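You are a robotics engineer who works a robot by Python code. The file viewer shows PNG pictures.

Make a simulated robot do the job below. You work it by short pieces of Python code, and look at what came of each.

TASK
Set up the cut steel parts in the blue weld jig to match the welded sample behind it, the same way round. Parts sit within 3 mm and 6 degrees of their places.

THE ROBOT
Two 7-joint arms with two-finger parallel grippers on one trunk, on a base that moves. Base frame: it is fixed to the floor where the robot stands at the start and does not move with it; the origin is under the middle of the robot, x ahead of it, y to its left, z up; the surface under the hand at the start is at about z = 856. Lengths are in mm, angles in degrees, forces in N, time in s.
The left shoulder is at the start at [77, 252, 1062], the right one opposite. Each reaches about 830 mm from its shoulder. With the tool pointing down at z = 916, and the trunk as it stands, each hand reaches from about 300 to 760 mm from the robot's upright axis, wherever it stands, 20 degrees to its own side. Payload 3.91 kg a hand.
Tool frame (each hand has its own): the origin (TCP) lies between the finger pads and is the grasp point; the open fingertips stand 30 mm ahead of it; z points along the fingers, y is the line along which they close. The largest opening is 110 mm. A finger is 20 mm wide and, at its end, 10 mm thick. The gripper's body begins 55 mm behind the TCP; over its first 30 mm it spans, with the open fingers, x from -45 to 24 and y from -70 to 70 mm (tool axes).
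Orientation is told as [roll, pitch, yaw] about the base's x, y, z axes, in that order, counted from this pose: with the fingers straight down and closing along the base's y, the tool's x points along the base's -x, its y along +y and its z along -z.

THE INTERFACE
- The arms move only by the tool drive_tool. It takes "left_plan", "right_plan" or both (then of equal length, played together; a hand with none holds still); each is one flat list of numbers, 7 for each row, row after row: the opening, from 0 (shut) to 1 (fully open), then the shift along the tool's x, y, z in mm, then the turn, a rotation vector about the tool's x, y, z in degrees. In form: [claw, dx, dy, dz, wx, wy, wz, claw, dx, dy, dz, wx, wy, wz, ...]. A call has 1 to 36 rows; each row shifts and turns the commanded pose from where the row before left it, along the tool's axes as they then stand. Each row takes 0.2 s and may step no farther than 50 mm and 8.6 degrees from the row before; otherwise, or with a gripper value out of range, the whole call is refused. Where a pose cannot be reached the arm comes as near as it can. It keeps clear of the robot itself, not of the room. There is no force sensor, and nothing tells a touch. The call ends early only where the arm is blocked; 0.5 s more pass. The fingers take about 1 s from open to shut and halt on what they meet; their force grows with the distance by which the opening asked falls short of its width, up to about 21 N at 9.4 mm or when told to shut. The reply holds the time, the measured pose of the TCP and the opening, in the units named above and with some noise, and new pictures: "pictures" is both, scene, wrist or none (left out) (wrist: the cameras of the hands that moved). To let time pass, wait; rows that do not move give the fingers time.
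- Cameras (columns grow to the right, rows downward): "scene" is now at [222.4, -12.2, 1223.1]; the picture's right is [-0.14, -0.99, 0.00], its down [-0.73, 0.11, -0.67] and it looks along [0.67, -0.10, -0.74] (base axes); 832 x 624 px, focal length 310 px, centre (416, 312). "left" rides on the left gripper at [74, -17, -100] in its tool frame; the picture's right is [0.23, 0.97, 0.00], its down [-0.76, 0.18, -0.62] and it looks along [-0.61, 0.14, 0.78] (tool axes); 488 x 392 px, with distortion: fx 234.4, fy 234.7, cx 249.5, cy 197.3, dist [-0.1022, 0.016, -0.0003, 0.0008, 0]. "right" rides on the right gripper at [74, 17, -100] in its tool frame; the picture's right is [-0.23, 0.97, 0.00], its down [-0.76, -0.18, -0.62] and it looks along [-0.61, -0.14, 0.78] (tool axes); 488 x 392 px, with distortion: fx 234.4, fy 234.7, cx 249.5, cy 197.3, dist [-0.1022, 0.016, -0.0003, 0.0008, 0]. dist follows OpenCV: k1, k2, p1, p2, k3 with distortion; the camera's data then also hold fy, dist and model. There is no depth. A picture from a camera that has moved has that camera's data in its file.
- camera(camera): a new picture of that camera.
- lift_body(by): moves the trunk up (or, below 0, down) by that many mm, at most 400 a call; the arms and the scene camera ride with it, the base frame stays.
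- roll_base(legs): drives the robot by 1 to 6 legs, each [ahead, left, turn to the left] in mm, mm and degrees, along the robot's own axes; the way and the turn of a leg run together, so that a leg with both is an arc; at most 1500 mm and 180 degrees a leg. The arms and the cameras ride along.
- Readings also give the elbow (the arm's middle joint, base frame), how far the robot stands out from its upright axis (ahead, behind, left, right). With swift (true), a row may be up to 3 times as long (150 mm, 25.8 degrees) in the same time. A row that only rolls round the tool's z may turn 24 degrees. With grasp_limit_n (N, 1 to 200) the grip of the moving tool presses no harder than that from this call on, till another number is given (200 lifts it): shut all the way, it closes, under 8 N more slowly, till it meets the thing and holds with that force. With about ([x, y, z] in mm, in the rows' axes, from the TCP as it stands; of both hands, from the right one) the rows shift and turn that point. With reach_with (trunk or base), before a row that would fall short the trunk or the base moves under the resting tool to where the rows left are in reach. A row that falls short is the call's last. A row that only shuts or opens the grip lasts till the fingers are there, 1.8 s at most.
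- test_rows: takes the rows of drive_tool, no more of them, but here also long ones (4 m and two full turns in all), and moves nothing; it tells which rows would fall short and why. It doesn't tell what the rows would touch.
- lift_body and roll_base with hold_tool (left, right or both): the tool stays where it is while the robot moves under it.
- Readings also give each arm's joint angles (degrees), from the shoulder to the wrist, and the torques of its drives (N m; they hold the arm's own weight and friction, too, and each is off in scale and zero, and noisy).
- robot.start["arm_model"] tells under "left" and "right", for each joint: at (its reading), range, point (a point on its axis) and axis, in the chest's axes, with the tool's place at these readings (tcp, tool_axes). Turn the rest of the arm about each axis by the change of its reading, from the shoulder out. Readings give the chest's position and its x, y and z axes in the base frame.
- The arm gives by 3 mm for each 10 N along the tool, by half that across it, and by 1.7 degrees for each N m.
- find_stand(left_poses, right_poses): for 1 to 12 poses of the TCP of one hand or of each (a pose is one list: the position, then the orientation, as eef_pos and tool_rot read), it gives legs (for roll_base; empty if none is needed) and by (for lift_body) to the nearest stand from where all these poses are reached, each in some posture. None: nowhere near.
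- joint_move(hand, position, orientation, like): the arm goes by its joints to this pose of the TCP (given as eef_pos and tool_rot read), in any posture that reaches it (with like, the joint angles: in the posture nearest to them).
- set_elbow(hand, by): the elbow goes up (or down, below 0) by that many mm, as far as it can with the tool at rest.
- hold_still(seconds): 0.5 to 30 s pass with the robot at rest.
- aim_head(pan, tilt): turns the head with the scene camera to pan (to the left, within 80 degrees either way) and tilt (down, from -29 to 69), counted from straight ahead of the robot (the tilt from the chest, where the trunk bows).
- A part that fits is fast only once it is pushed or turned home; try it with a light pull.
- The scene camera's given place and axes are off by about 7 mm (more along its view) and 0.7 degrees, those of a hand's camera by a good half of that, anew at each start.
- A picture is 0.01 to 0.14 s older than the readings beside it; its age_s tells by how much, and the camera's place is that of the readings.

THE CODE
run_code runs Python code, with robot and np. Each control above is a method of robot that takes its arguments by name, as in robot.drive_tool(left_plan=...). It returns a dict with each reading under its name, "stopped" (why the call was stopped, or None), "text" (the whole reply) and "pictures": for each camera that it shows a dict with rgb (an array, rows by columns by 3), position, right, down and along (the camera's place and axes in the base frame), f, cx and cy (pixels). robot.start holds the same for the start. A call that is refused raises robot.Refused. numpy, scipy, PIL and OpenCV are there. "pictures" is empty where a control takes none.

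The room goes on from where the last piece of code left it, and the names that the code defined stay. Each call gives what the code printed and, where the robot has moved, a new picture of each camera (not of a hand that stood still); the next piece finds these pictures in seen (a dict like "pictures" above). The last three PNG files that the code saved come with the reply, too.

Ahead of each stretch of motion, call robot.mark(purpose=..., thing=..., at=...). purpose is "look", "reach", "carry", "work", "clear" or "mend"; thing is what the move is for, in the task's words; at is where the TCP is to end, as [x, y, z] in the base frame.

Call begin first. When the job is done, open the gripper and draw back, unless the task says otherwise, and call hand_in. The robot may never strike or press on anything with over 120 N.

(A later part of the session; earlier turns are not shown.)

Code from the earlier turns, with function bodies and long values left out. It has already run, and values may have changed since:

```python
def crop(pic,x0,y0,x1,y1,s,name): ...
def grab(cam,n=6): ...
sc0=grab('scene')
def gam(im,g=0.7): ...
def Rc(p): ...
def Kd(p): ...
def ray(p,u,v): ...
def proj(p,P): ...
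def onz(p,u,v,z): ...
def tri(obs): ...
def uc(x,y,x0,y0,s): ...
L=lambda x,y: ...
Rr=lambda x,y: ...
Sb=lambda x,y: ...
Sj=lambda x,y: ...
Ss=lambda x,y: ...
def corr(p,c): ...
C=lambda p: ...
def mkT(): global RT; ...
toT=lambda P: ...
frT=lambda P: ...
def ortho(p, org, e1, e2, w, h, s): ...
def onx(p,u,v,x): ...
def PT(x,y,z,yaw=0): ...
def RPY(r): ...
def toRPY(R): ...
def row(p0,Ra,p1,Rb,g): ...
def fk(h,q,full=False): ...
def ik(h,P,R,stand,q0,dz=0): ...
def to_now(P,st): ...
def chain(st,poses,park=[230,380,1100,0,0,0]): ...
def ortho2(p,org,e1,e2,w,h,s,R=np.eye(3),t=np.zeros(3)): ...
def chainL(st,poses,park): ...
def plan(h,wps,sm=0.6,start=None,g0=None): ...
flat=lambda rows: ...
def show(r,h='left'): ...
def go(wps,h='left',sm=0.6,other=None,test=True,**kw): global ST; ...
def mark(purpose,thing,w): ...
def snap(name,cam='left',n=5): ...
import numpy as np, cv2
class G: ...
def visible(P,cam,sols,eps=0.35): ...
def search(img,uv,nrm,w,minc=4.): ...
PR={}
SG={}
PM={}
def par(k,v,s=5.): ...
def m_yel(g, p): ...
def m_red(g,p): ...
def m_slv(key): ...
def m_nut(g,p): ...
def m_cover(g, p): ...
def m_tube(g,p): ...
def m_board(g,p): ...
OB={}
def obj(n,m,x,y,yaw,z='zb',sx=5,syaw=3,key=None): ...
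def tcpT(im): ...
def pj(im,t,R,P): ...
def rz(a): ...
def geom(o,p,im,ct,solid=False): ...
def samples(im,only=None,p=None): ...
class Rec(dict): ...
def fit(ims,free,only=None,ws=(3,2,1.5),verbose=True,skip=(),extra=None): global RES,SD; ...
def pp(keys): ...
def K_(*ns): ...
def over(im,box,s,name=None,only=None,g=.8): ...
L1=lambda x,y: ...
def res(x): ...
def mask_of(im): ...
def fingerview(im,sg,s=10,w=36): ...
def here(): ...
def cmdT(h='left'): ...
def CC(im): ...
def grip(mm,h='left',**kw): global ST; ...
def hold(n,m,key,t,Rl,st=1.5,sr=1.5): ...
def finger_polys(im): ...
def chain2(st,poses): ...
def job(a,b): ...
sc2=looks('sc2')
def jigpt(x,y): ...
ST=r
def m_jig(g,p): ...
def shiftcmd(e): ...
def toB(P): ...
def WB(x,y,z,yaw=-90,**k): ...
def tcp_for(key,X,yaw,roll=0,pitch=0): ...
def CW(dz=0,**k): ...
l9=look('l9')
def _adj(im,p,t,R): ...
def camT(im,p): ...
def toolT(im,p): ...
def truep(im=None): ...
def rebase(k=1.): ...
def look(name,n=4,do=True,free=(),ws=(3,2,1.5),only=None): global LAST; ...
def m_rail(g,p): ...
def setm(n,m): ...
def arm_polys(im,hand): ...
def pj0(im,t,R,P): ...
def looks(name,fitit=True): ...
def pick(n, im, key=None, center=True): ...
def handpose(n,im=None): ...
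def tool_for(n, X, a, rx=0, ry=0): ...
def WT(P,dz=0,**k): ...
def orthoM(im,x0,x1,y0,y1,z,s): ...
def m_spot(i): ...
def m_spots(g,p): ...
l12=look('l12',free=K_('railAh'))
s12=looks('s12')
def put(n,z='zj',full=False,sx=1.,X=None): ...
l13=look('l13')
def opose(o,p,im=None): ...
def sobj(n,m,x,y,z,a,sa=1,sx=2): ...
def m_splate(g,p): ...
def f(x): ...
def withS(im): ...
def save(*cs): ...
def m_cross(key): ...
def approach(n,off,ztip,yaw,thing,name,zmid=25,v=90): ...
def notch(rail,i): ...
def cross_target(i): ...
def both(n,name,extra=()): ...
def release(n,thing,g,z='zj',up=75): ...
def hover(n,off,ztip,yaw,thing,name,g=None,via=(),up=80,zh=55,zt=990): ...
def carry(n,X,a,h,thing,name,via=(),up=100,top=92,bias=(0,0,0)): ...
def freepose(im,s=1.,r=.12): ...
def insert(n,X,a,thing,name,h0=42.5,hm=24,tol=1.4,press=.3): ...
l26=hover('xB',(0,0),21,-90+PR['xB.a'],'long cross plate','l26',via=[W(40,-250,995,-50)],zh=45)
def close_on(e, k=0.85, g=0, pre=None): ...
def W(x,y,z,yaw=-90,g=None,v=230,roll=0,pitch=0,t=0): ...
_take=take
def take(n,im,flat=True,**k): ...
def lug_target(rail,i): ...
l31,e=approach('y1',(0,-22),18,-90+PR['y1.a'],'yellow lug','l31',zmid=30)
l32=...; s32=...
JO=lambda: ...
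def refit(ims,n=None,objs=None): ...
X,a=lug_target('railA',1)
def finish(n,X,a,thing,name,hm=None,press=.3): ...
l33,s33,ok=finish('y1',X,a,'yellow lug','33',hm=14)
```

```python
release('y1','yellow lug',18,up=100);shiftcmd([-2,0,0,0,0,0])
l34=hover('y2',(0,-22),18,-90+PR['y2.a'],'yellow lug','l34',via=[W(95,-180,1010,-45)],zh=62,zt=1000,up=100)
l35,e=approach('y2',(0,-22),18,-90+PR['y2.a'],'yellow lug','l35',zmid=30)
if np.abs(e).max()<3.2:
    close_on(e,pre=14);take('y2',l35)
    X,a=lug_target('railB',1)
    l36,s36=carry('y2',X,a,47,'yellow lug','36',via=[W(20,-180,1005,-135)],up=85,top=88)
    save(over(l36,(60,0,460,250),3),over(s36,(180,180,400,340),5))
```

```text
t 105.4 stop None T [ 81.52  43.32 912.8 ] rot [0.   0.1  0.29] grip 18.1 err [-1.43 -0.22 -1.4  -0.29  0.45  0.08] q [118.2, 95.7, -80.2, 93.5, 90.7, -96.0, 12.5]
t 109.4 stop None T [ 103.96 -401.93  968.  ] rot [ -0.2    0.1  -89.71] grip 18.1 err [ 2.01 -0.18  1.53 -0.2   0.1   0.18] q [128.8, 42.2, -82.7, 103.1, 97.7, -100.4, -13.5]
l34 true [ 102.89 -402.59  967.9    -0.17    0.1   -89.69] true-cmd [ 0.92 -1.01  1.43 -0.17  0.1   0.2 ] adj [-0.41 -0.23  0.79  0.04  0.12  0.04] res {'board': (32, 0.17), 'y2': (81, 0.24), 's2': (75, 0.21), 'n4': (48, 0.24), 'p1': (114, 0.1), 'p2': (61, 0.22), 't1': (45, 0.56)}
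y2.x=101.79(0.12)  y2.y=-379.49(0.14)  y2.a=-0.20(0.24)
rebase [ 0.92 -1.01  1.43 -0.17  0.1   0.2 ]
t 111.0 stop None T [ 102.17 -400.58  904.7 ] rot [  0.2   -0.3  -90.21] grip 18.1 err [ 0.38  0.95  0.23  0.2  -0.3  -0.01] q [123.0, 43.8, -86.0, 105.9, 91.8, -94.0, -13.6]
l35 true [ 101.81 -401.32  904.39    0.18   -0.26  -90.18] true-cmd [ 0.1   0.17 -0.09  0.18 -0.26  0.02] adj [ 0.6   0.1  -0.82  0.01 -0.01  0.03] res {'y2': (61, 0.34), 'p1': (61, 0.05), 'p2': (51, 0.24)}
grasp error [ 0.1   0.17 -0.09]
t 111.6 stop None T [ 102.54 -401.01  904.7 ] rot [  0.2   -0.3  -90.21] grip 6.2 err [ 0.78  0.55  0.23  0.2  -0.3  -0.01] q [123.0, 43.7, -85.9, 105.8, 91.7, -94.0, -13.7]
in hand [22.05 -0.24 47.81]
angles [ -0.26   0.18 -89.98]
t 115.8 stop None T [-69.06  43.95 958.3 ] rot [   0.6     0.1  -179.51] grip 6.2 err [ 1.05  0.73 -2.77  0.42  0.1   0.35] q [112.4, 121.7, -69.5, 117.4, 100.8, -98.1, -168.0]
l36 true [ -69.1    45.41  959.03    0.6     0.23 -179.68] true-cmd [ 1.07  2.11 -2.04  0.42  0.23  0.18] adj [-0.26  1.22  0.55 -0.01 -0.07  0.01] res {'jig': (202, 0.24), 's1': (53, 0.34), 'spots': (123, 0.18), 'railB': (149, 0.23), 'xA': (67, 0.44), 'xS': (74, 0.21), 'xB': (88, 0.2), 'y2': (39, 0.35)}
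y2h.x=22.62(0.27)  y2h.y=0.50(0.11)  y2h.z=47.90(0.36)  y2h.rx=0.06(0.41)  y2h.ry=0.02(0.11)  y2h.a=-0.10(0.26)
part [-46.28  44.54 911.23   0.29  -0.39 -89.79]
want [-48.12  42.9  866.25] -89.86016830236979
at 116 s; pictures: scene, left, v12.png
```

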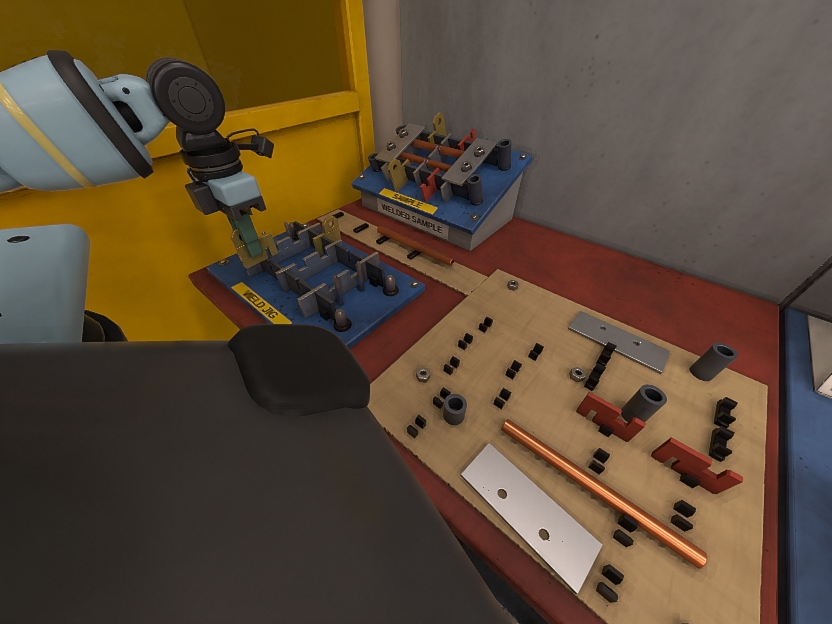

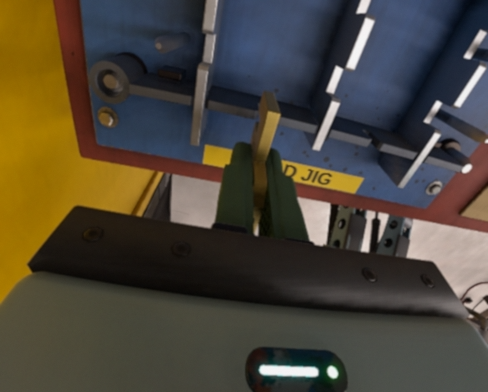

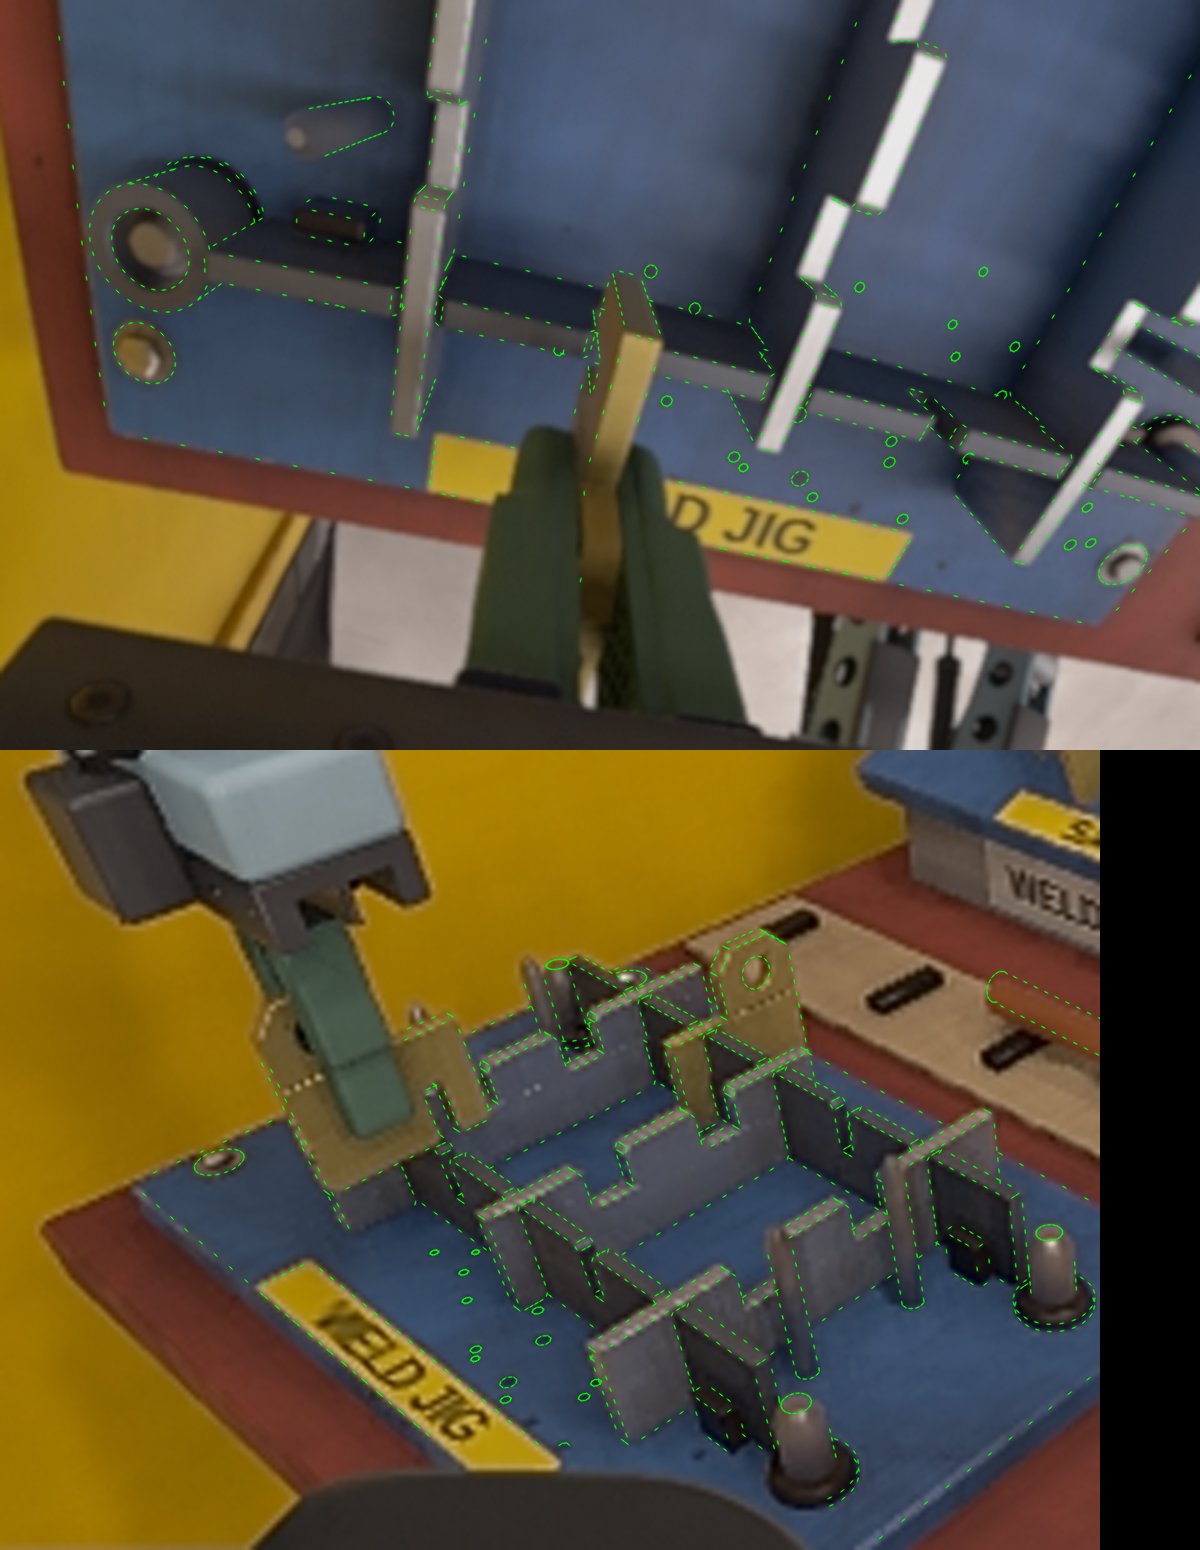

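```python
def insert2(n,X,a,thing,name,h0=42.5):
    h0=min(h0,handpose(n)[2]-X[2]-1.5)
    im,s,ok=insert(n,X,a,thing,name,h0=h0)
    if not ok and im['name'].endswith('a'):
        H=handpose(n);e=H[:3]-X-[0,0,24]
        if np.abs(e[:2]).max()<3.2 and abs(e[2])<2.5 and np.abs(H[3:5]).max()<1.8: im,s,ok=finish(n,X+[.2*e[0],.2*e[1],0],a,thing,name,hm=14)
    print('seated',ok);return im,s,ok
refit([l36,s36],'y2');X,a=lug_target('railB',1);print(X,a,handpose('y2'));pp(K_('y1j'))
l37,s37,ok=insert2('y2',X,a,'yellow lug','37')
save(over(s37,(210,205,350,310),6))
```

```text
[-48.2   42.13 866.25] -89.82601277440581 [-46.26  44.31 911.31   0.31  -0.38 -89.76]
y1j.x=60.92(0.52)  y1j.y=43.19(0.73)  y1j.a=89.85(0.79)  y1j.z=0.11(0.40)  y1j.rx=-0.03(0.66)  y1j.ry=-0.37(0.79)
rebase [ 1.02  1.87 -2.05  0.4   0.26  0.18]
t 117.3 stop None T [-70.52  42.06 938.2 ] rot [   0.3    -0.3  -180.21] grip 6.2 err [ 0.36 -0.6   0.12  0.1  -0.24 -0.45] q [111.7, 122.7, -73.1, 119.1, 99.1, -94.5, -168.2]
l37a true [ -72.44   43.35  937.8     0.17   -0.1  -180.15] true-cmd [-1.61  0.66 -0.29 -0.03 -0.04 -0.39] adj [-0.4   2.18  0.63  0.02 -0.14  0.02] res {'jig': (155, 0.2), 's1': (53, 0.23), 'spots': (118, 0.15), 'railB': (150, 0.13), 'xA': (62, 0.27), 'xS': (70, 0.1), 'xB': (59, 0.17), 'y2': (38, 0.3)}
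y2h.x=22.44(0.26)  y2h.y=0.42(0.11)  y2h.z=47.49(0.35)  y2h.rx=-0.31(0.38)  y2h.ry=0.02(0.11)  y2h.a=-0.09(0.27)
part [-50.08  42.74 890.29  -0.41   0.03 -90.24]
mid error [-1.88  0.61  0.03] -0.41293855902912924
STOP
rebase [-1.61  0.66 -0.27 -0.04 -0.04 -0.39]
t 118.9 stop None T [-69.45  41.67 926.4 ] rot [  -0.2     0.   -179.71] grip 6.2 err [ 1.91 -0.91 -1.22 -0.4  -0.31  0.03] q [111.4, 122.7, -74.8, 119.7, 97.9, -92.3, -167.4]
l37c true [ -70.61   42.66  927.01   -0.15    0.25 -179.63] true-cmd [ 0.67 -0.07 -0.61 -0.35 -0.06  0.1 ] adj [-0.64  1.36  0.58 -0.01 -0.15  0.  ] res {'jig': (143, 0.22), 's1': (51, 0.42), 'spots': (107, 0.15), 'railB': (141, 0.14), 'xA': (60, 0.34), 'xS': (74, 0.11), 'xB': (53, 0.17), 'y2': (34, 0.17)}
y2h.x=22.40(0.27)  y2h.y=0.39(0.11)  y2h.z=47.67(0.37)  y2h.rx=-0.21(0.39)  y2h.ry=0.01(0.11)  y2h.a=-0.11(0.26)
part [-48.    42.55 879.43   0.03   0.34 -89.75]
mid error [ 0.58  0.3  -0.82] 0.07931730083271304
rebase [ 0.67 -0.07 -0.61 -0.35 -0.06  0.1 ]
t 120.2 stop None T [-69.89  42.41 914.5 ] rot [   0.5     0.1  -179.71] grip 6.2 err [ 1.07 -0.3   0.96  0.31 -0.11  0.  ] q [111.1, 122.9, -77.1, 119.8, 97.5, -90.0, -167.8]
l37d true [ -70.95   42.45  914.16    0.55    0.19 -179.64] true-cmd [-0.02 -0.36  0.62  0.36 -0.02  0.07] adj [ 0.68  1.64 -0.84  0.01 -0.22  0.02] res {'jig': (129, 0.22), 's1': (51, 0.42), 'spots': (93, 0.19), 'railB': (129, 0.14), 'xA': (59, 0.31), 'xS': (73, 0.13), 'xB': (46, 0.15), 'y2': (29, 0.21)}
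y2h.x=22.32(0.25)  y2h.y=0.39(0.12)  y2h.z=47.79(0.41)  y2h.rx=-0.28(0.37)  y2h.ry=0.01(0.11)  y2h.a=-0.15(0.26)
part [-48.47  41.74 866.45  -0.09  -0.36 -89.79]
end error [ 0.11 -0.51  0.2 ] 0.03497103149817349 [-0.91, 3.52, 8.19, -0.6, 0.02, -0.02, -0.1]
seated True
at 120 s; pictures: scene, left, v13.png
```

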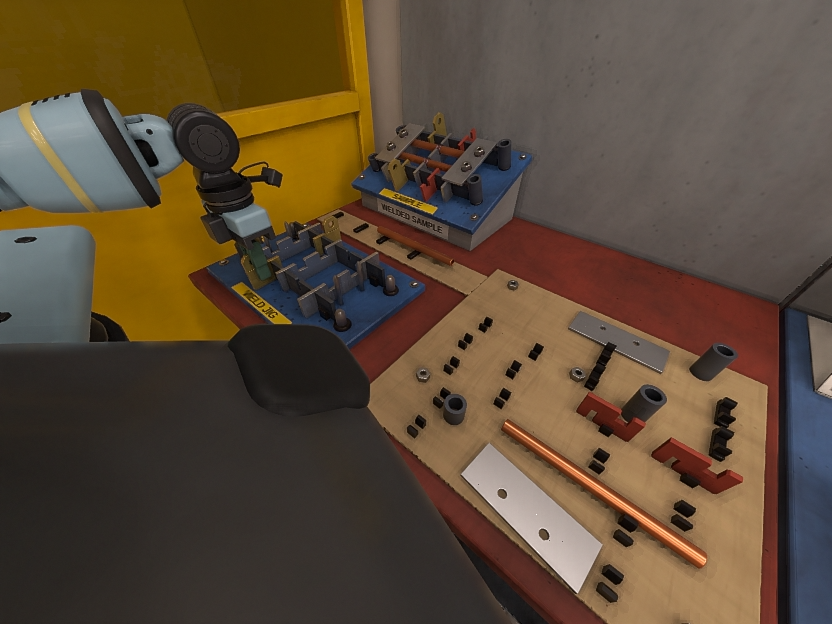

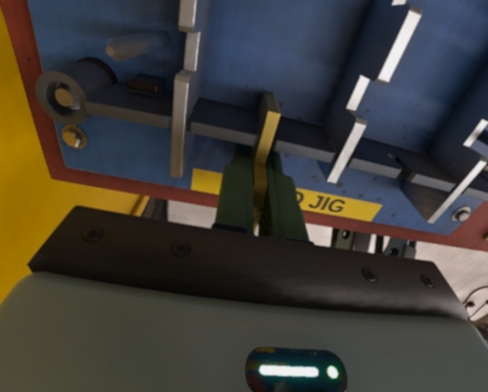

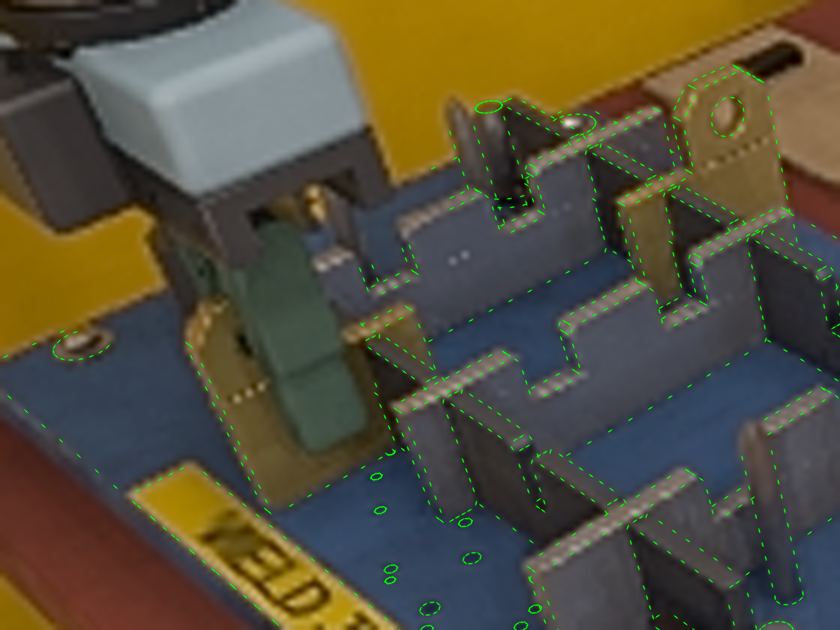

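```python
release('y2','yellow lug',16,up=100)
l38=hover('r1',(0,-17.5),18,-90+PR['r1.a'],'red hook','l38',via=[W(20,-220,1010,-135)],zh=45,zt=990,up=100)
l39,e=approach('r1',(0,-17.5),18,-90+PR['r1.a'],'red hook','l39',zmid=18)
if np.abs(e).max()<3.2:
    close_on(e,pre=13);take('r1',l39)
    X,a=lug_target('railB',-1)
    l40,s40=carry('r1',X,a,47,'red hook','40',via=[W(20,-260,1005,-135)],up=90,top=88,bias=(.5,1,-1))
    save(over(l40,(60,0,460,250),3),over(s40,(200,190,420,340),5))
```

```text
t 120.7 stop None T [-69.89  42.41 914.5 ] rot [   0.5     0.1  -179.81] grip 15.8 err [ 1.07 -0.3   0.96  0.31 -0.11 -0.1 ] q [111.1, 122.9, -77.1, 119.8, 97.5, -90.0, -167.8]
t 125.2 stop None T [  54.85 -512.1   948.6 ] rot [ -0.2   -0.1  -90.01] grip 15.8 err [ 2.79  0.26 -0.87 -0.2  -0.1   0.22] q [126.5, 26.1, -83.0, 101.5, 96.0, -97.8, 0.4]
l38 true [  54.54 -512.22  950.78   -0.33   -0.14  -90.02] true-cmd [ 2.49 -0.09  1.31 -0.33 -0.14  0.22] adj [0.15 0.73 1.57 0.02 0.04 0.17] res {'r1': (64, 0.25), 's4': (41, 0.13), 'n2': (49, 0.16), 'n3': (46, 0.24), 'p1': (73, 0.18), 'p2': (98, 0.28), 't1': (43, 0.42)}
r1.x=51.98(0.10)  r1.y=-494.47(0.18)  r1.a=0.03(0.23)
rebase [ 2.49 -0.09  1.31 -0.33 -0.14  0.22]
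t 126.4 stop None T [  52.09 -512.67  905.4 ] rot [  0.2    0.   -90.11] grip 15.8 err [ 0.17 -0.69  0.93  0.2   0.   -0.14] q [123.3, 26.6, -86.4, 103.6, 91.9, -93.8, 1.3]
l39 true [  50.67 -512.6   905.63    0.08   -0.13  -90.13] true-cmd [-1.32 -0.63  1.15  0.08 -0.13 -0.17] adj [-0.63  1.35  0.38 -0.05  0.09 -0.02] res {'r1': (59, 0.35), 'n3': (46, 0.25), 'p1': (60, 0.17), 'p2': (63, 0.23), 't1': (43, 0.47)}
grasp error [-1.32 -0.63  1.15]
t 127.2 stop None T [  52.57 -510.61  905.9 ] rot [  0.2    0.   -90.11] grip 13.0 err [-0.6   0.79  1.43  0.2   0.   -0.14] q [123.3, 26.7, -86.3, 103.6, 91.9, -93.8, 1.2]
t 127.8 stop None T [  52.57 -510.61  905.9 ] rot [  0.2    0.   -90.11] grip 5.8 err [-0.6   0.79  1.43  0.2   0.   -0.14] q [123.3, 26.7, -86.3, 103.5, 91.9, -93.8, 1.2]
in hand [18.24  1.19 49.11]
angles [ -0.13   0.08 -90.17]
t 132.0 stop None T [-67.14 -43.02 961.3 ] rot [   0.      0.3  -180.01] grip 5.8 err [-0.5   0.55 -2.07 -0.08  0.3  -0.18] q [117.1, 116.0, -69.7, 130.9, 102.1, -100.3, -149.3]
l40 true [ -68.25  -42.59  961.74    0.23    0.55 -180.02] true-cmd [-1.57  1.02 -1.62  0.15  0.55 -0.2 ] adj [-1.05  1.36 -0.14 -0.13 -0.12  0.08] res {'jig': (229, 0.23), 'spots': (109, 0.16), 'railB': (132, 0.17), 'xA': (51, 0.45), 'xS': (62, 0.23), 'xB': (82, 0.16), 'y2': (90, 0.3), 'r1': (30, 0.19)}
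r1h.x=18.04(0.24)  r1h.y=0.41(0.11)  r1h.z=48.89(0.34)  r1h.rx=0.20(0.35)  r1h.ry=0.01(0.11)  r1h.a=-0.08(0.27)
part [-49.75 -43.2  913.03   0.75  -0.13 -90.11]
want [-47.95 -42.92 866.25] -89.82601277440581
at 132 s; pictures: scene, left, v14.png
```

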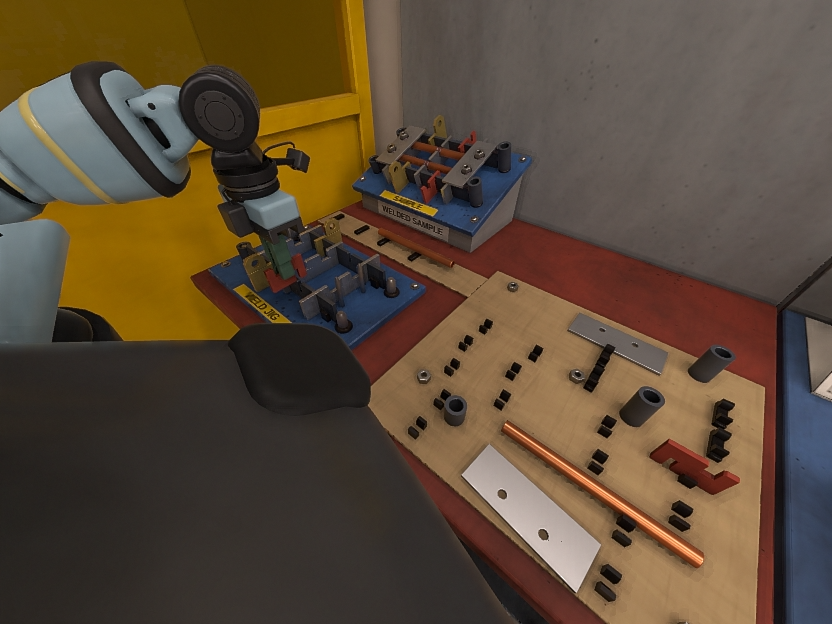

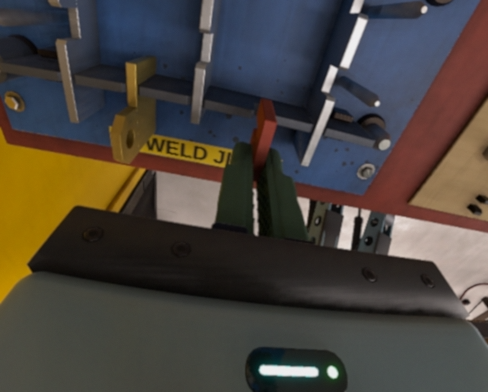

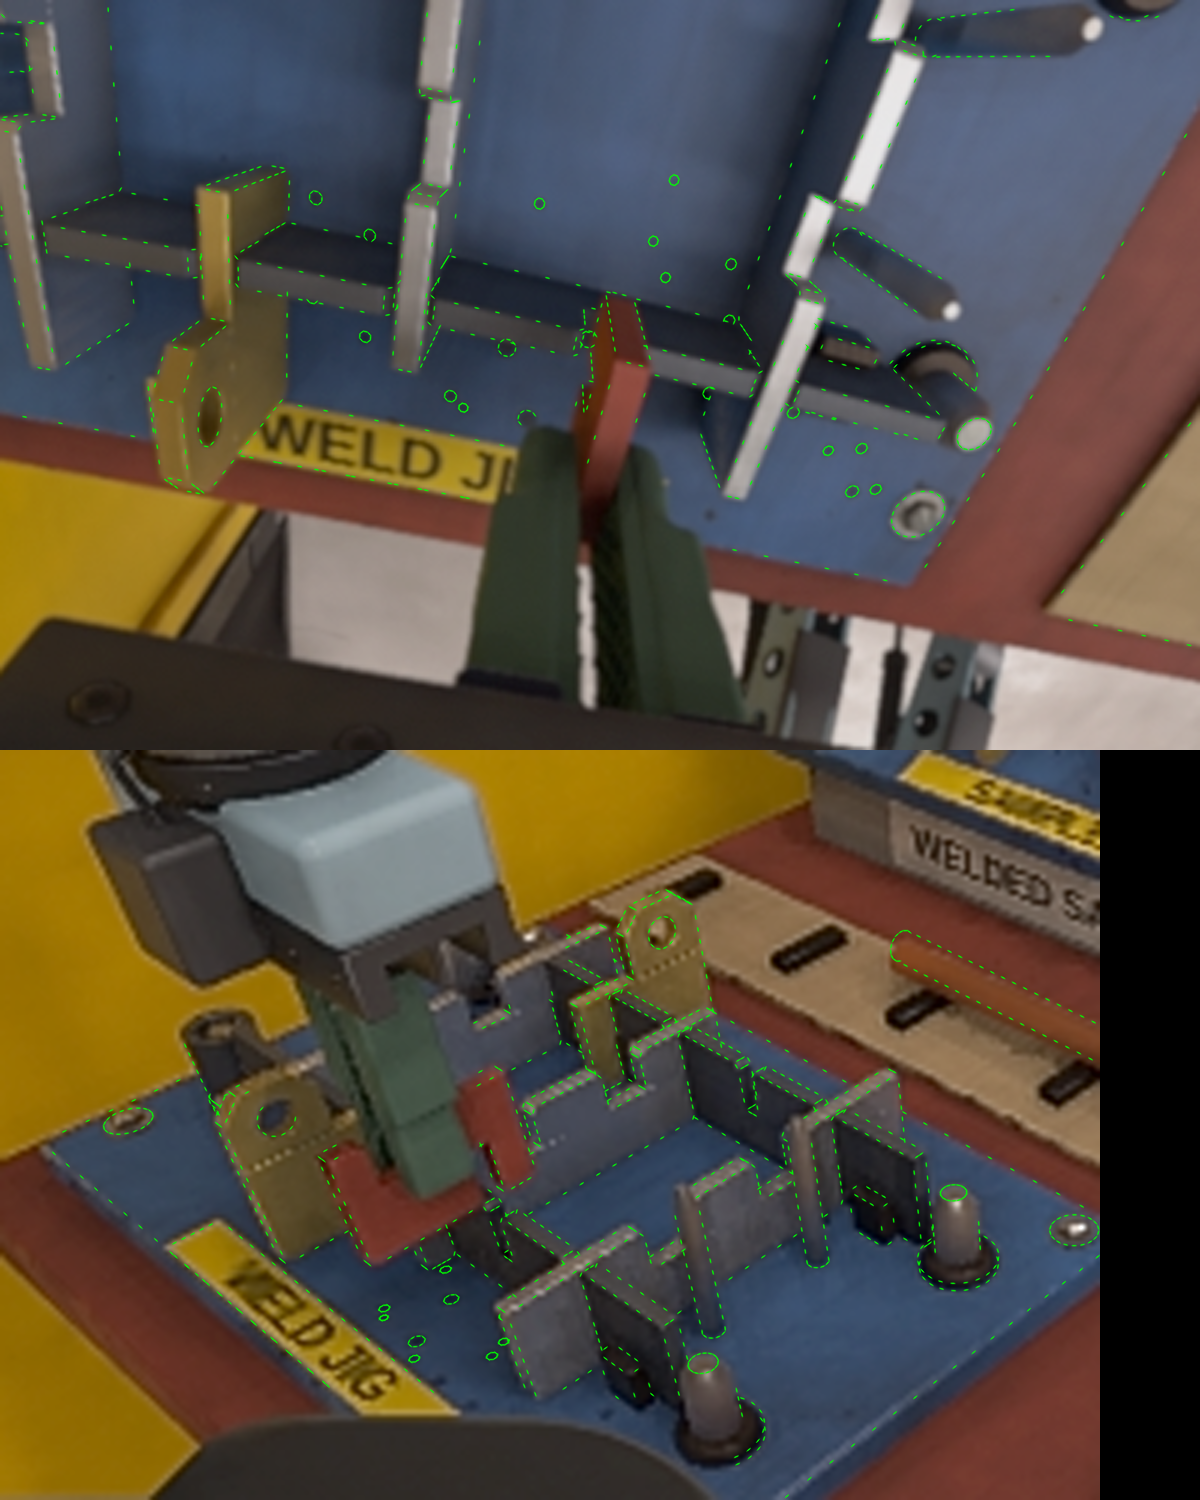

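```python
def insert(n,X,a,thing,name,h0=42.5,hm=24,tol=1.5,press=.3,k=.7):
    e0=handpose(n)[:3]-X;rebase();P=tool_for(n,X+[(1-k)*e0[0],(1-k)*e0[1],0],a);mark('carry',thing,WT(P))
    go([WT(P,h0,v=15),WT(P,hm,v=35)],sm=.4)
    im,s=both(n,name+'a');H=handpose(n);e=H[:3]-X-[0,0,hm];print('mid error',e,(H[5]-a+180)%360-180)
    if np.abs(e[:2]).max()>tol or abs(e[2])>2.5 or np.abs(H[3:5]).max()>1.5: print('STOP');return im,s,False
    rebase();P=tool_for(n,X+[.3*e[0],.3*e[1],-press],a)
    go([WT(P,v=30)],sm=.4)
    im,s=both(n,name+'b');H=handpose(n);e=H[:3]-X;print('end error',e,(H[5]-a+180)%360-180,ST['left_joint torques'])
    return im,s,bool(abs(e[2])<1.3 and np.abs(H[3:5]).max()<1.5)
refit([l40,s40],'r1');X,a=lug_target('railB',-1);print(X,a,handpose('r1'));pp(K_('y2j'))
l41,s41,ok=insert2('r1',X,a,'red hook','41')
save(over(s41,(220,215,360,320),6))
```

```text
[-47.83 -43.   866.25] -89.92416401951024 [-49.7  -43.26 912.99   0.65  -0.12 -90.16]
y2j.x=-48.29(0.25)  y2j.y=41.87(0.25)  y2j.a=-89.81(0.24)  y2j.z=0.01(0.30)  y2j.rx=-0.25(0.33)  y2j.ry=0.36(0.28)
rebase [-1.42  0.97 -1.61  0.13  0.5  -0.28]
t 133.7 stop None T [-64.47 -43.45 940.3 ] rot [   0.     -0.4  -179.91] grip 5.8 err [ 1.83 -0.67  1.07 -0.1  -0.24 -0.05] q [115.4, 115.9, -72.9, 131.2, 99.8, -96.9, -149.4]
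l41a true [ -65.3   -43.58  940.46    0.19   -0.24 -180.04] true-cmd [ 0.93 -0.95  1.23  0.09 -0.08 -0.18] adj [ 1.04  0.24  1.44 -0.12 -0.14 -0.05] res {'jig': (185, 0.17), 'spots': (94, 0.19), 'railB': (120, 0.13), 'xA': (51, 0.4), 'xS': (60, 0.27), 'xB': (80, 0.11), 'y2': (92, 0.33), 'r1': (35, 0.19)}
r1h.x=17.35(0.26)  r1h.y=0.38(0.11)  r1h.z=48.92(0.38)  r1h.rx=-0.67(0.36)  r1h.ry=0.04(0.11)  r1h.a=-0.02(0.27)
part [-48.16 -44.13 891.46  -0.91  -0.07 -90.06]
mid error [-0.33 -1.13  1.21] -0.13387290675538566
rebase [ 0.93 -0.95  1.23  0.09 -0.08 -0.18]
t 135.3 stop None T [-65.41 -43.87 915.5 ] rot [   0.1     0.2  -179.51] grip 5.8 err [ 0.52 -0.95  0.83 -0.02 -0.47  0.4 ] q [113.8, 117.2, -77.0, 132.2, 96.5, -91.5, -149.6]
l41b true [ -65.66  -42.07  915.55    0.17    0.4  -179.5 ] true-cmd [ 0.19  0.81  0.88  0.05 -0.27  0.4 ] adj [-0.46  0.42 -0.19 -0.21 -0.13 -0.04] res {'jig': (148, 0.15), 'spots': (83, 0.21), 'railB': (109, 0.21), 'xA': (43, 0.49), 'xS': (58, 0.29), 'xB': (83, 0.15), 'y2': (82, 0.36)}
r1h.x=17.26(0.26)  r1h.y=0.35(0.13)  r1h.z=49.23(0.41)  r1h.rx=-0.57(0.38)  r1h.ry=0.01(0.11)  r1h.a=-0.05(0.27)
part [-48.05 -42.41 866.44  -0.17  -0.08 -89.56]
end error [-0.23  0.58  0.19] 0.3680731527614398 [0.11, 1.76, 7.62, -1.04, 0.15, -0.09, 0.08]
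seated True
at 135 s; pictures: scene, left, v15.png
```

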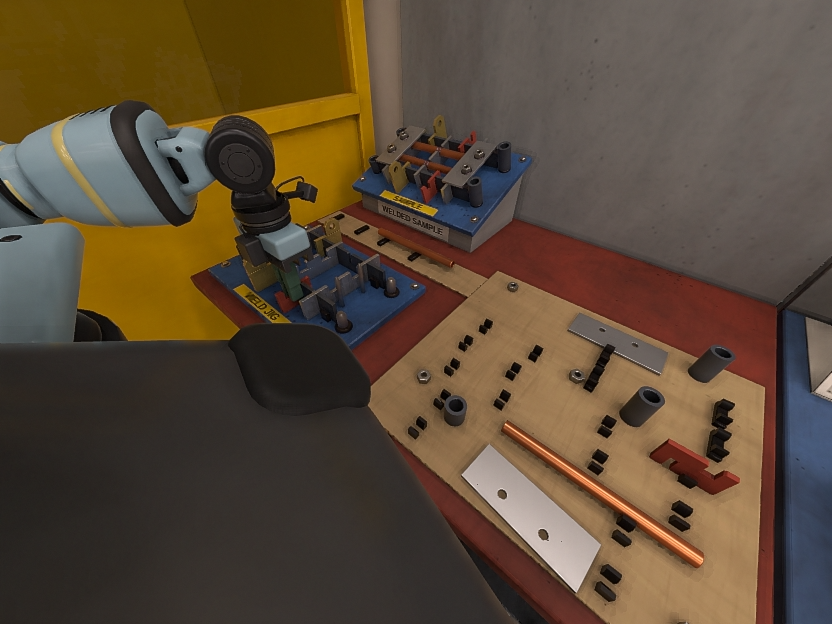

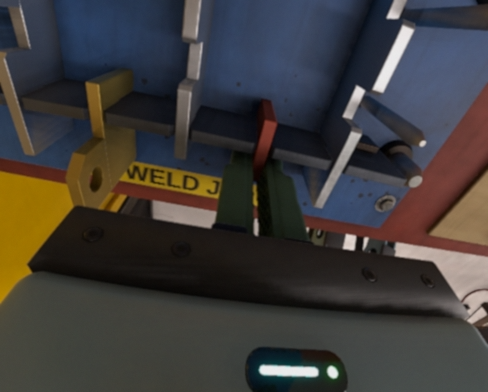

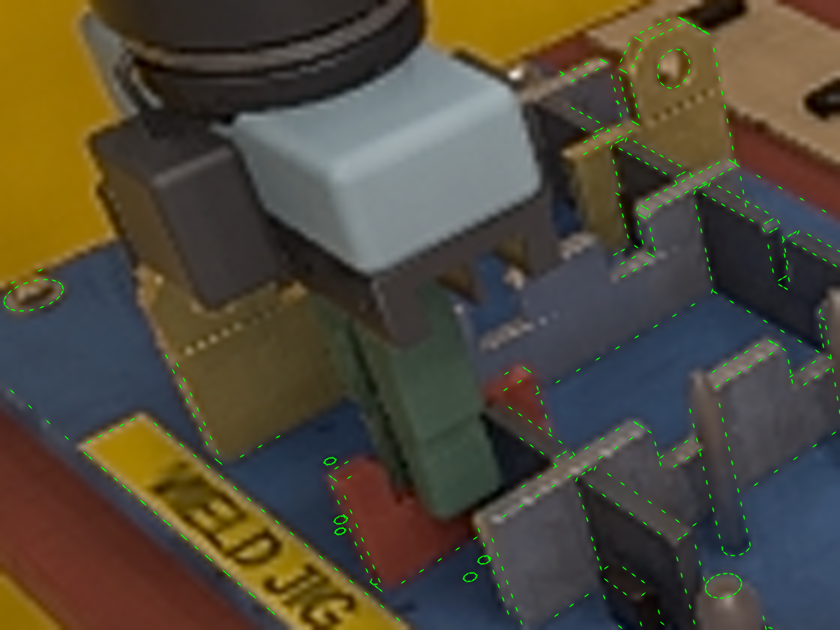

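```python
release('r1','red hook',16,up=85);shiftcmd([1.5,0,0,0,0,0])
l42=hover('r2',(0,-17.5),18,-90+PR['r2.a'],'red hook','l42',via=[W(30,-300,1005,-135)],zh=45,zt=990,up=85)
l43,e=approach('r2',(0,-17.5),18,-90+PR['r2.a'],'red hook','l43',zmid=18)
if np.abs(e).max()<3.2:
    close_on(e,pre=13);take('r2',l43)
    X,a=lug_target('railA',-1)
    l44,s44=carry('r2',X,a,47,'red hook','44',via=[W(85,-320,1005,-45)],up=90,top=88,bias=(2,.5,-1))
    save(over(l44,(60,0,460,250),3),over(s44,(230,180,450,330),5))
```

```text
t 135.8 stop None T [-65.41 -43.87 915.5 ] rot [   0.1     0.2  -179.51] grip 15.9 err [ 0.52 -0.95  0.83 -0.02 -0.47  0.4 ] q [113.8, 117.2, -77.0, 132.2, 96.5, -91.5, -149.6]
t 140.0 stop None T [  55.6  -598.67  951.2 ] rot [  0.     0.1  -89.61] grip 15.9 err [ 3.44 -1.09  1.73  0.    0.1   0.34] q [129.9, 11.3, -86.6, 86.4, 97.2, -95.5, 0.3]
l42 true [  54.98 -598.81  951.51   -0.08    0.27  -89.64] true-cmd [ 2.72 -1.51  2.04 -0.08  0.27  0.31] adj [0.33 0.28 0.88 0.06 0.1  0.09] res {'board': (35, 0.17), 'r2': (65, 0.24), 's3': (66, 0.23), 's4': (75, 0.18), 'n2': (54, 0.15), 'p2': (48, 0.33), 't1': (30, 0.56)}
r2.x=52.07(0.10)  r2.y=-579.79(0.16)  r2.a=0.07(0.21)
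rebase [ 2.72 -1.51  2.04 -0.08  0.27  0.31]
t 141.3 stop None T [  53.41 -594.77  901.6 ] rot [  0.     0.1  -89.61] grip 15.9 err [ 1.11  2.62 -2.87  0.    0.1   0.32] q [125.9, 12.3, -89.8, 89.0, 93.6, -91.1, 1.4]
l43 true [  51.59 -596.37  901.99   -0.05    0.14  -89.72] true-cmd [-0.51  0.92 -2.48 -0.05  0.14  0.21] adj [ 0.14 -0.57  0.85  0.03  0.02  0.01] res {'board': (28, 0.17), 'r2': (59, 0.31), 's3': (63, 0.38), 's4': (32, 0.21), 'n2': (53, 0.19), 't1': (29, 0.97)}
grasp error [-0.51  0.92 -2.48]
t 141.9 stop None T [  53.62 -594.69  901.4 ] rot [ -0.2    0.   -90.01] grip 5.6 err [ 1.31  2.72 -3.07 -0.2   0.   -0.08] q [125.8, 12.4, -89.7, 89.0, 93.7, -91.0, 1.0]
in hand [16.46  0.6  45.56]
angles [  0.14  -0.05 -89.79]
t 146.4 stop None T [ 77.32 -39.92 953.4 ] rot [-0.1   0.4   0.39] grip 5.6 err [ 0.88  2.43 -6.42 -0.05  0.4   0.36] q [129.2, 91.5, -82.4, 104.5, 93.7, -104.2, 28.0]
l44 true [ 77.75 -40.77 953.53  -0.15   0.38   0.22] true-cmd [ 1.51  1.51 -6.29 -0.11  0.38  0.19] adj [ 1.82 -0.5   0.99 -0.04  0.04  0.02] res {'jig': (175, 0.22), 'n4': (38, 0.36), 'railA': (112, 0.26), 'xA': (87, 0.48), 'xS': (80, 0.42), 'xB': (66, 0.17), 'y1': (88, 0.26), 'r2': (34, 0.2)}
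r2h.x=16.62(0.32)  r2h.y=0.24(0.13)  r2h.z=44.74(0.54)  r2h.rx=-0.14(0.46)  r2h.ry=0.02(0.11)  r2h.a=-0.12(0.26)
part [ 60.84 -40.71 908.91   0.23   0.13  90.1 ]
want [ 61.78 -41.52 866.25] 90.02827302470186
at 146 s; pictures: scene, left, v16.png
```

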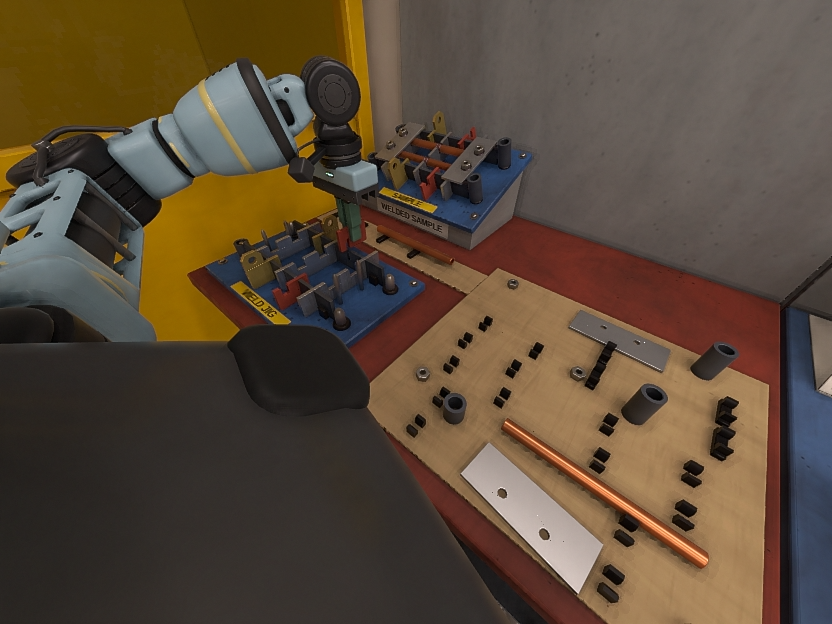

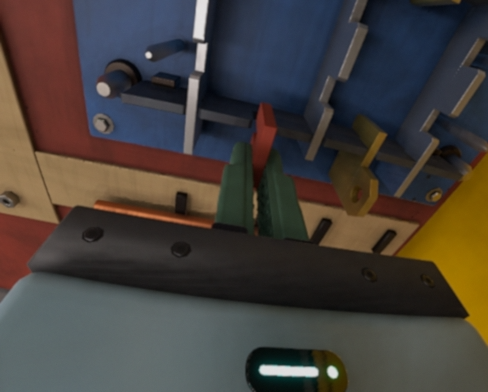

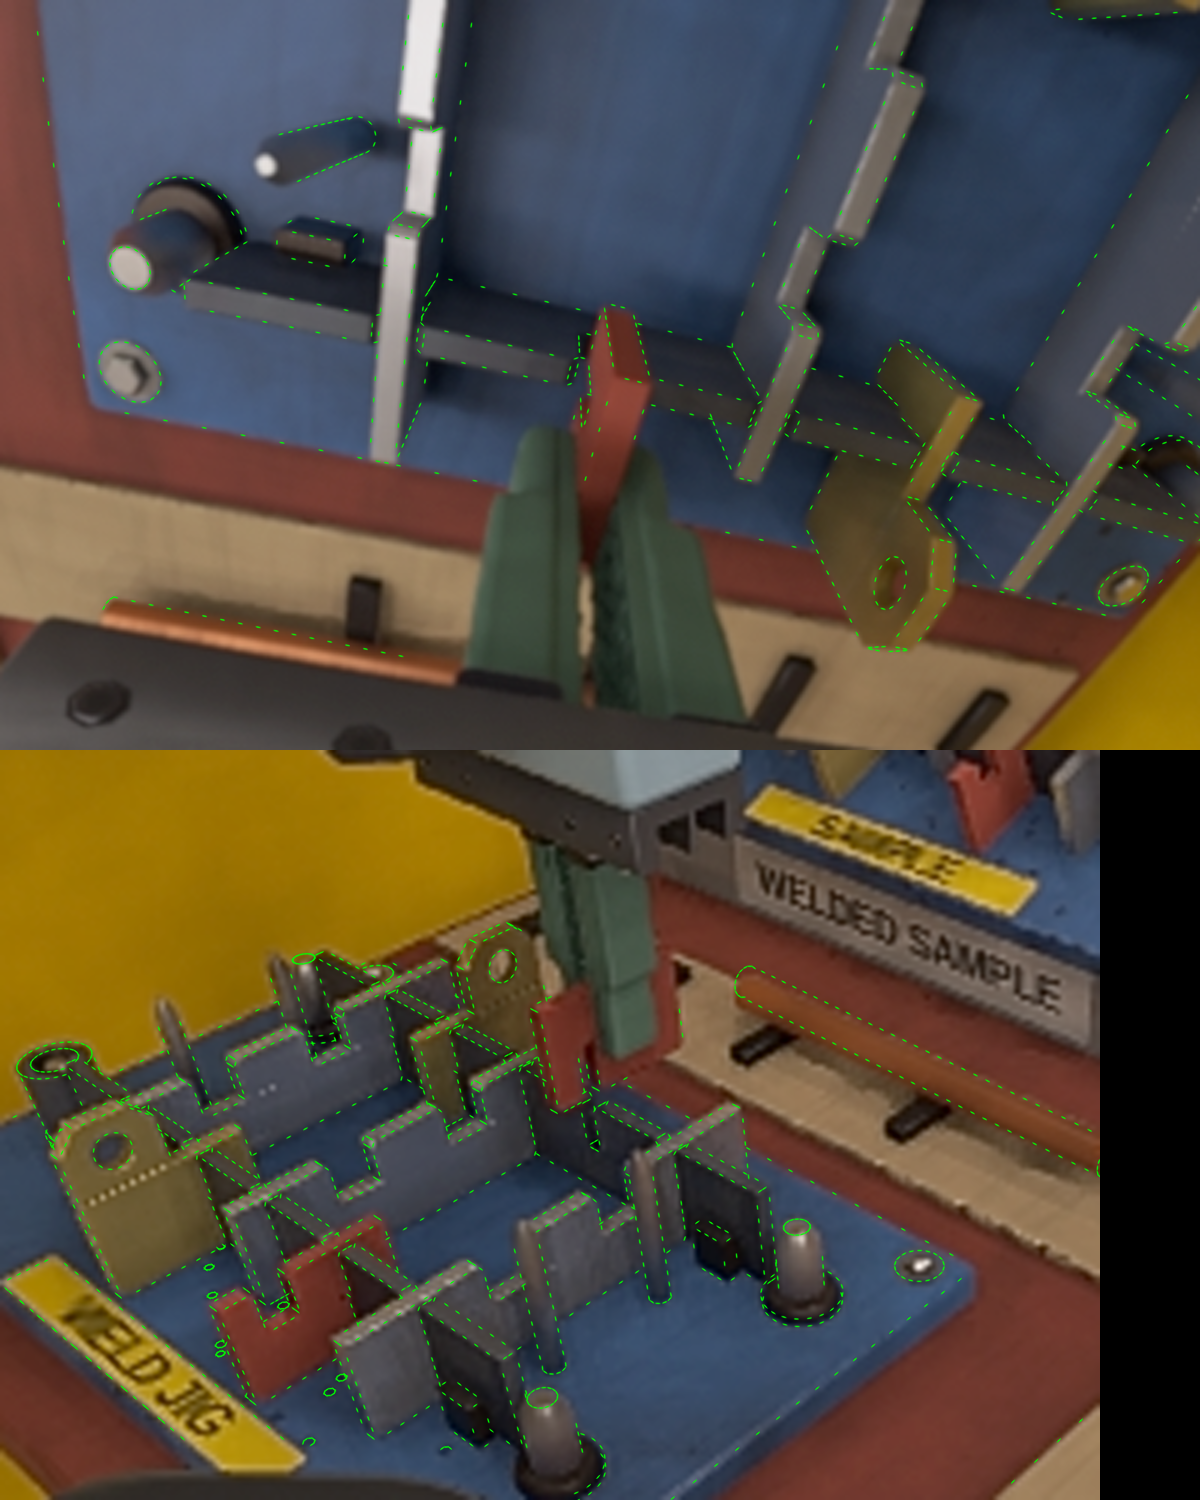

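```python
refit([l44,s44],'r2');X,a=lug_target('railA',-1);print(X,a,handpose('r2'));pp(K_('r1j'))
l45,s45,ok=insert2('r2',X,a,'red hook','45')
save(over(s45,(280,200,420,305),6))
```

```text
[ 61.71 -41.62 866.25] 90.0829903081659 [ 60.76 -40.53 908.89   0.39   0.15  90.11]
r1j.x=-47.96(0.46)  r1j.y=-42.29(0.68)  r1j.a=-89.61(0.77)  r1j.z=0.05(0.44)  r1j.rx=0.03(0.60)  r1j.ry=0.12(0.81)
rebase [ 1.49  1.68 -6.15 -0.12  0.4   0.19]
t 148.0 stop None T [ 76.58 -41.57 935.7 ] rot [ 0.2  -0.1   0.29] grip 5.6 err [-1.5  -0.22  0.56  0.22 -0.12  0.1 ] q [127.3, 92.3, -83.6, 105.9, 92.7, -101.0, 28.3]
l45a true [ 77.01 -41.9  936.03   0.14  -0.06   0.19] true-cmd [-1.09 -0.43  0.88  0.16 -0.08 -0.  ] adj [ 0.58 -0.12  0.1  -0.04  0.15  0.03] res {'jig': (159, 0.21), 'railA': (103, 0.17), 'xA': (66, 0.44), 'xS': (72, 0.34), 'xB': (64, 0.14), 'y1': (86, 0.26), 'r2': (33, 0.2)}
r2h.x=16.56(0.34)  r2h.y=0.30(0.13)  r2h.z=44.89(0.62)  r2h.rx=-0.11(0.48)  r2h.ry=0.03(0.11)  r2h.a=-0.09(0.27)
part [ 60.49 -41.55 891.12  -0.17  -0.16  90.09]
mid error [-1.22  0.07  0.87] 0.010766223980454015
rebase [-1.09 -0.43  0.88  0.16 -0.08 -0.  ]
t 149.6 stop None T [ 76.17 -42.94 910.4 ] rot [ 0.2  -0.2   0.29] grip 5.6 err [-1.73 -1.26 -0.41  0.22 -0.31  0.11] q [124.6, 92.9, -85.2, 106.4, 91.6, -96.7, 28.1]
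l45b true [ 78.12 -42.06 911.38   0.14  -0.12   0.22] true-cmd [ 0.13 -0.23  0.57  0.16 -0.23  0.04] adj [ 1.14  0.44 -0.48 -0.14  0.02 -0.06] res {'jig': (126, 0.21), 'railA': (89, 0.2), 'xA': (49, 0.34), 'xS': (69, 0.31), 'xB': (62, 0.22), 'y1': (66, 0.2), 'r2': (27, 0.25)}
r2h.x=16.43(0.38)  r2h.y=0.30(0.14)  r2h.z=44.88(0.67)  r2h.rx=-0.31(0.51)  r2h.ry=-0.00(0.11)  r2h.a=-0.10(0.29)
part [ 61.78 -41.72 866.47  -0.43  -0.19  90.12]
end error [ 0.07 -0.09  0.22] 0.035409571814511764 [6.38, -1.04, 8.01, -0.39, 0.03, 0.08, 0.02]
seated True
at 150 s; pictures: scene, left, v17.png
```

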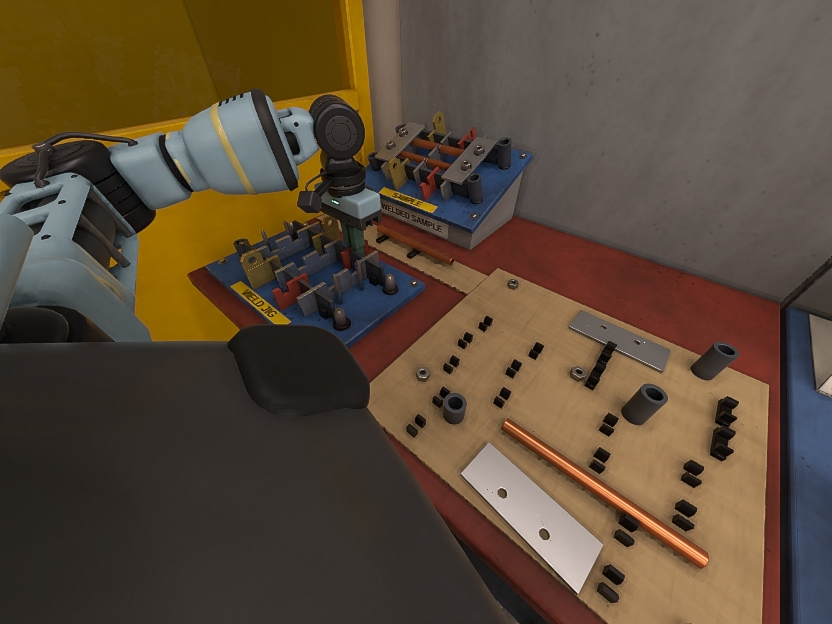

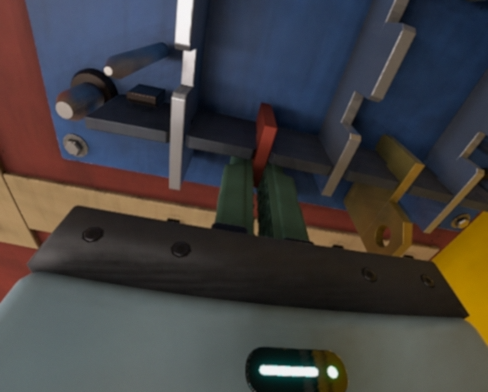

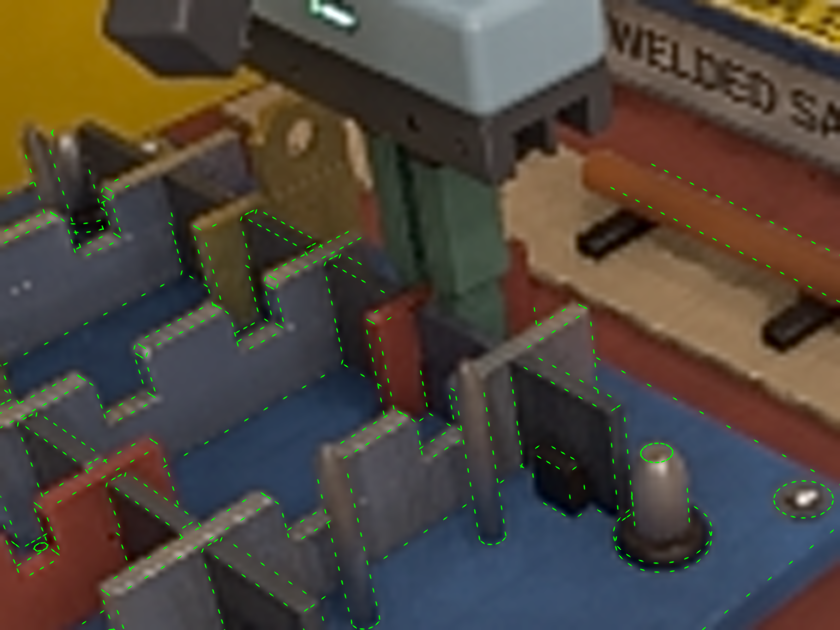

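```python
def raw(im,box,s,g=.8):
    x0,y0,x1,y1=box;return cv2.resize(gam(im['rgb'],g)[y0:y1,x0:x1],None,fx=s,fy=s,interpolation=cv2.INTER_CUBIC)
def grid(cs,nc):
    h=max(c.shape[0] for c in cs);w=max(c.shape[1] for c in cs);cs=[np.pad(c,((0,h-c.shape[0]),(0,w-c.shape[1]),(0,0))) for c in cs]
    while len(cs)%nc: cs.append(cs[0]*0)
    return np.vstack([np.hstack(cs[i:i+nc]) for i in range(0,len(cs),nc)])
def around(im,P,w=25,s=7,ov=False,**k):
    ct,cR=camT(im,PR);u,v=pj(im,ct,cR,np.array([P],float))[0];H_,W_=im['rgb'].shape[:2]
    x0=int(np.clip(round(u)-w,0,W_-2*w));y0=int(np.clip(round(v)-w,0,H_-2*w));print(im['name'],x0,y0,end=' | ')
    return over(im,(x0,y0,x0+2*w,y0+2*w),s,**k) if ov else raw(im,(x0,y0,x0+2*w,y0+2*w),s)
cs=[around(im,[197,18,868]) for im in(l12,l32,sc0,s12)]+[around(im,[197,-182,868]) for im in(l9,l32,l44,s12)]+[around(im,[-26,-418,865]) for im in(l13,l34,sc0,s12)]+[around(im,[-26,-618,865]) for im in(l26,l42,sc2,s12)]
save(grid(cs,4))
```

```text
l12 412 151 | l32 183 186 | sc0 194 257 | s12 355 205 | l9 301 0 | l32 6 156 | l44 74 180 | s12 427 238 | l13 27 43 | l34 81 81 | sc0 491 312 | s12 479 396 | l26 184 151 | l42 128 102 | sc2 380 355 | s12 678 532 |
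at 150 s; pictures: v18.png
```

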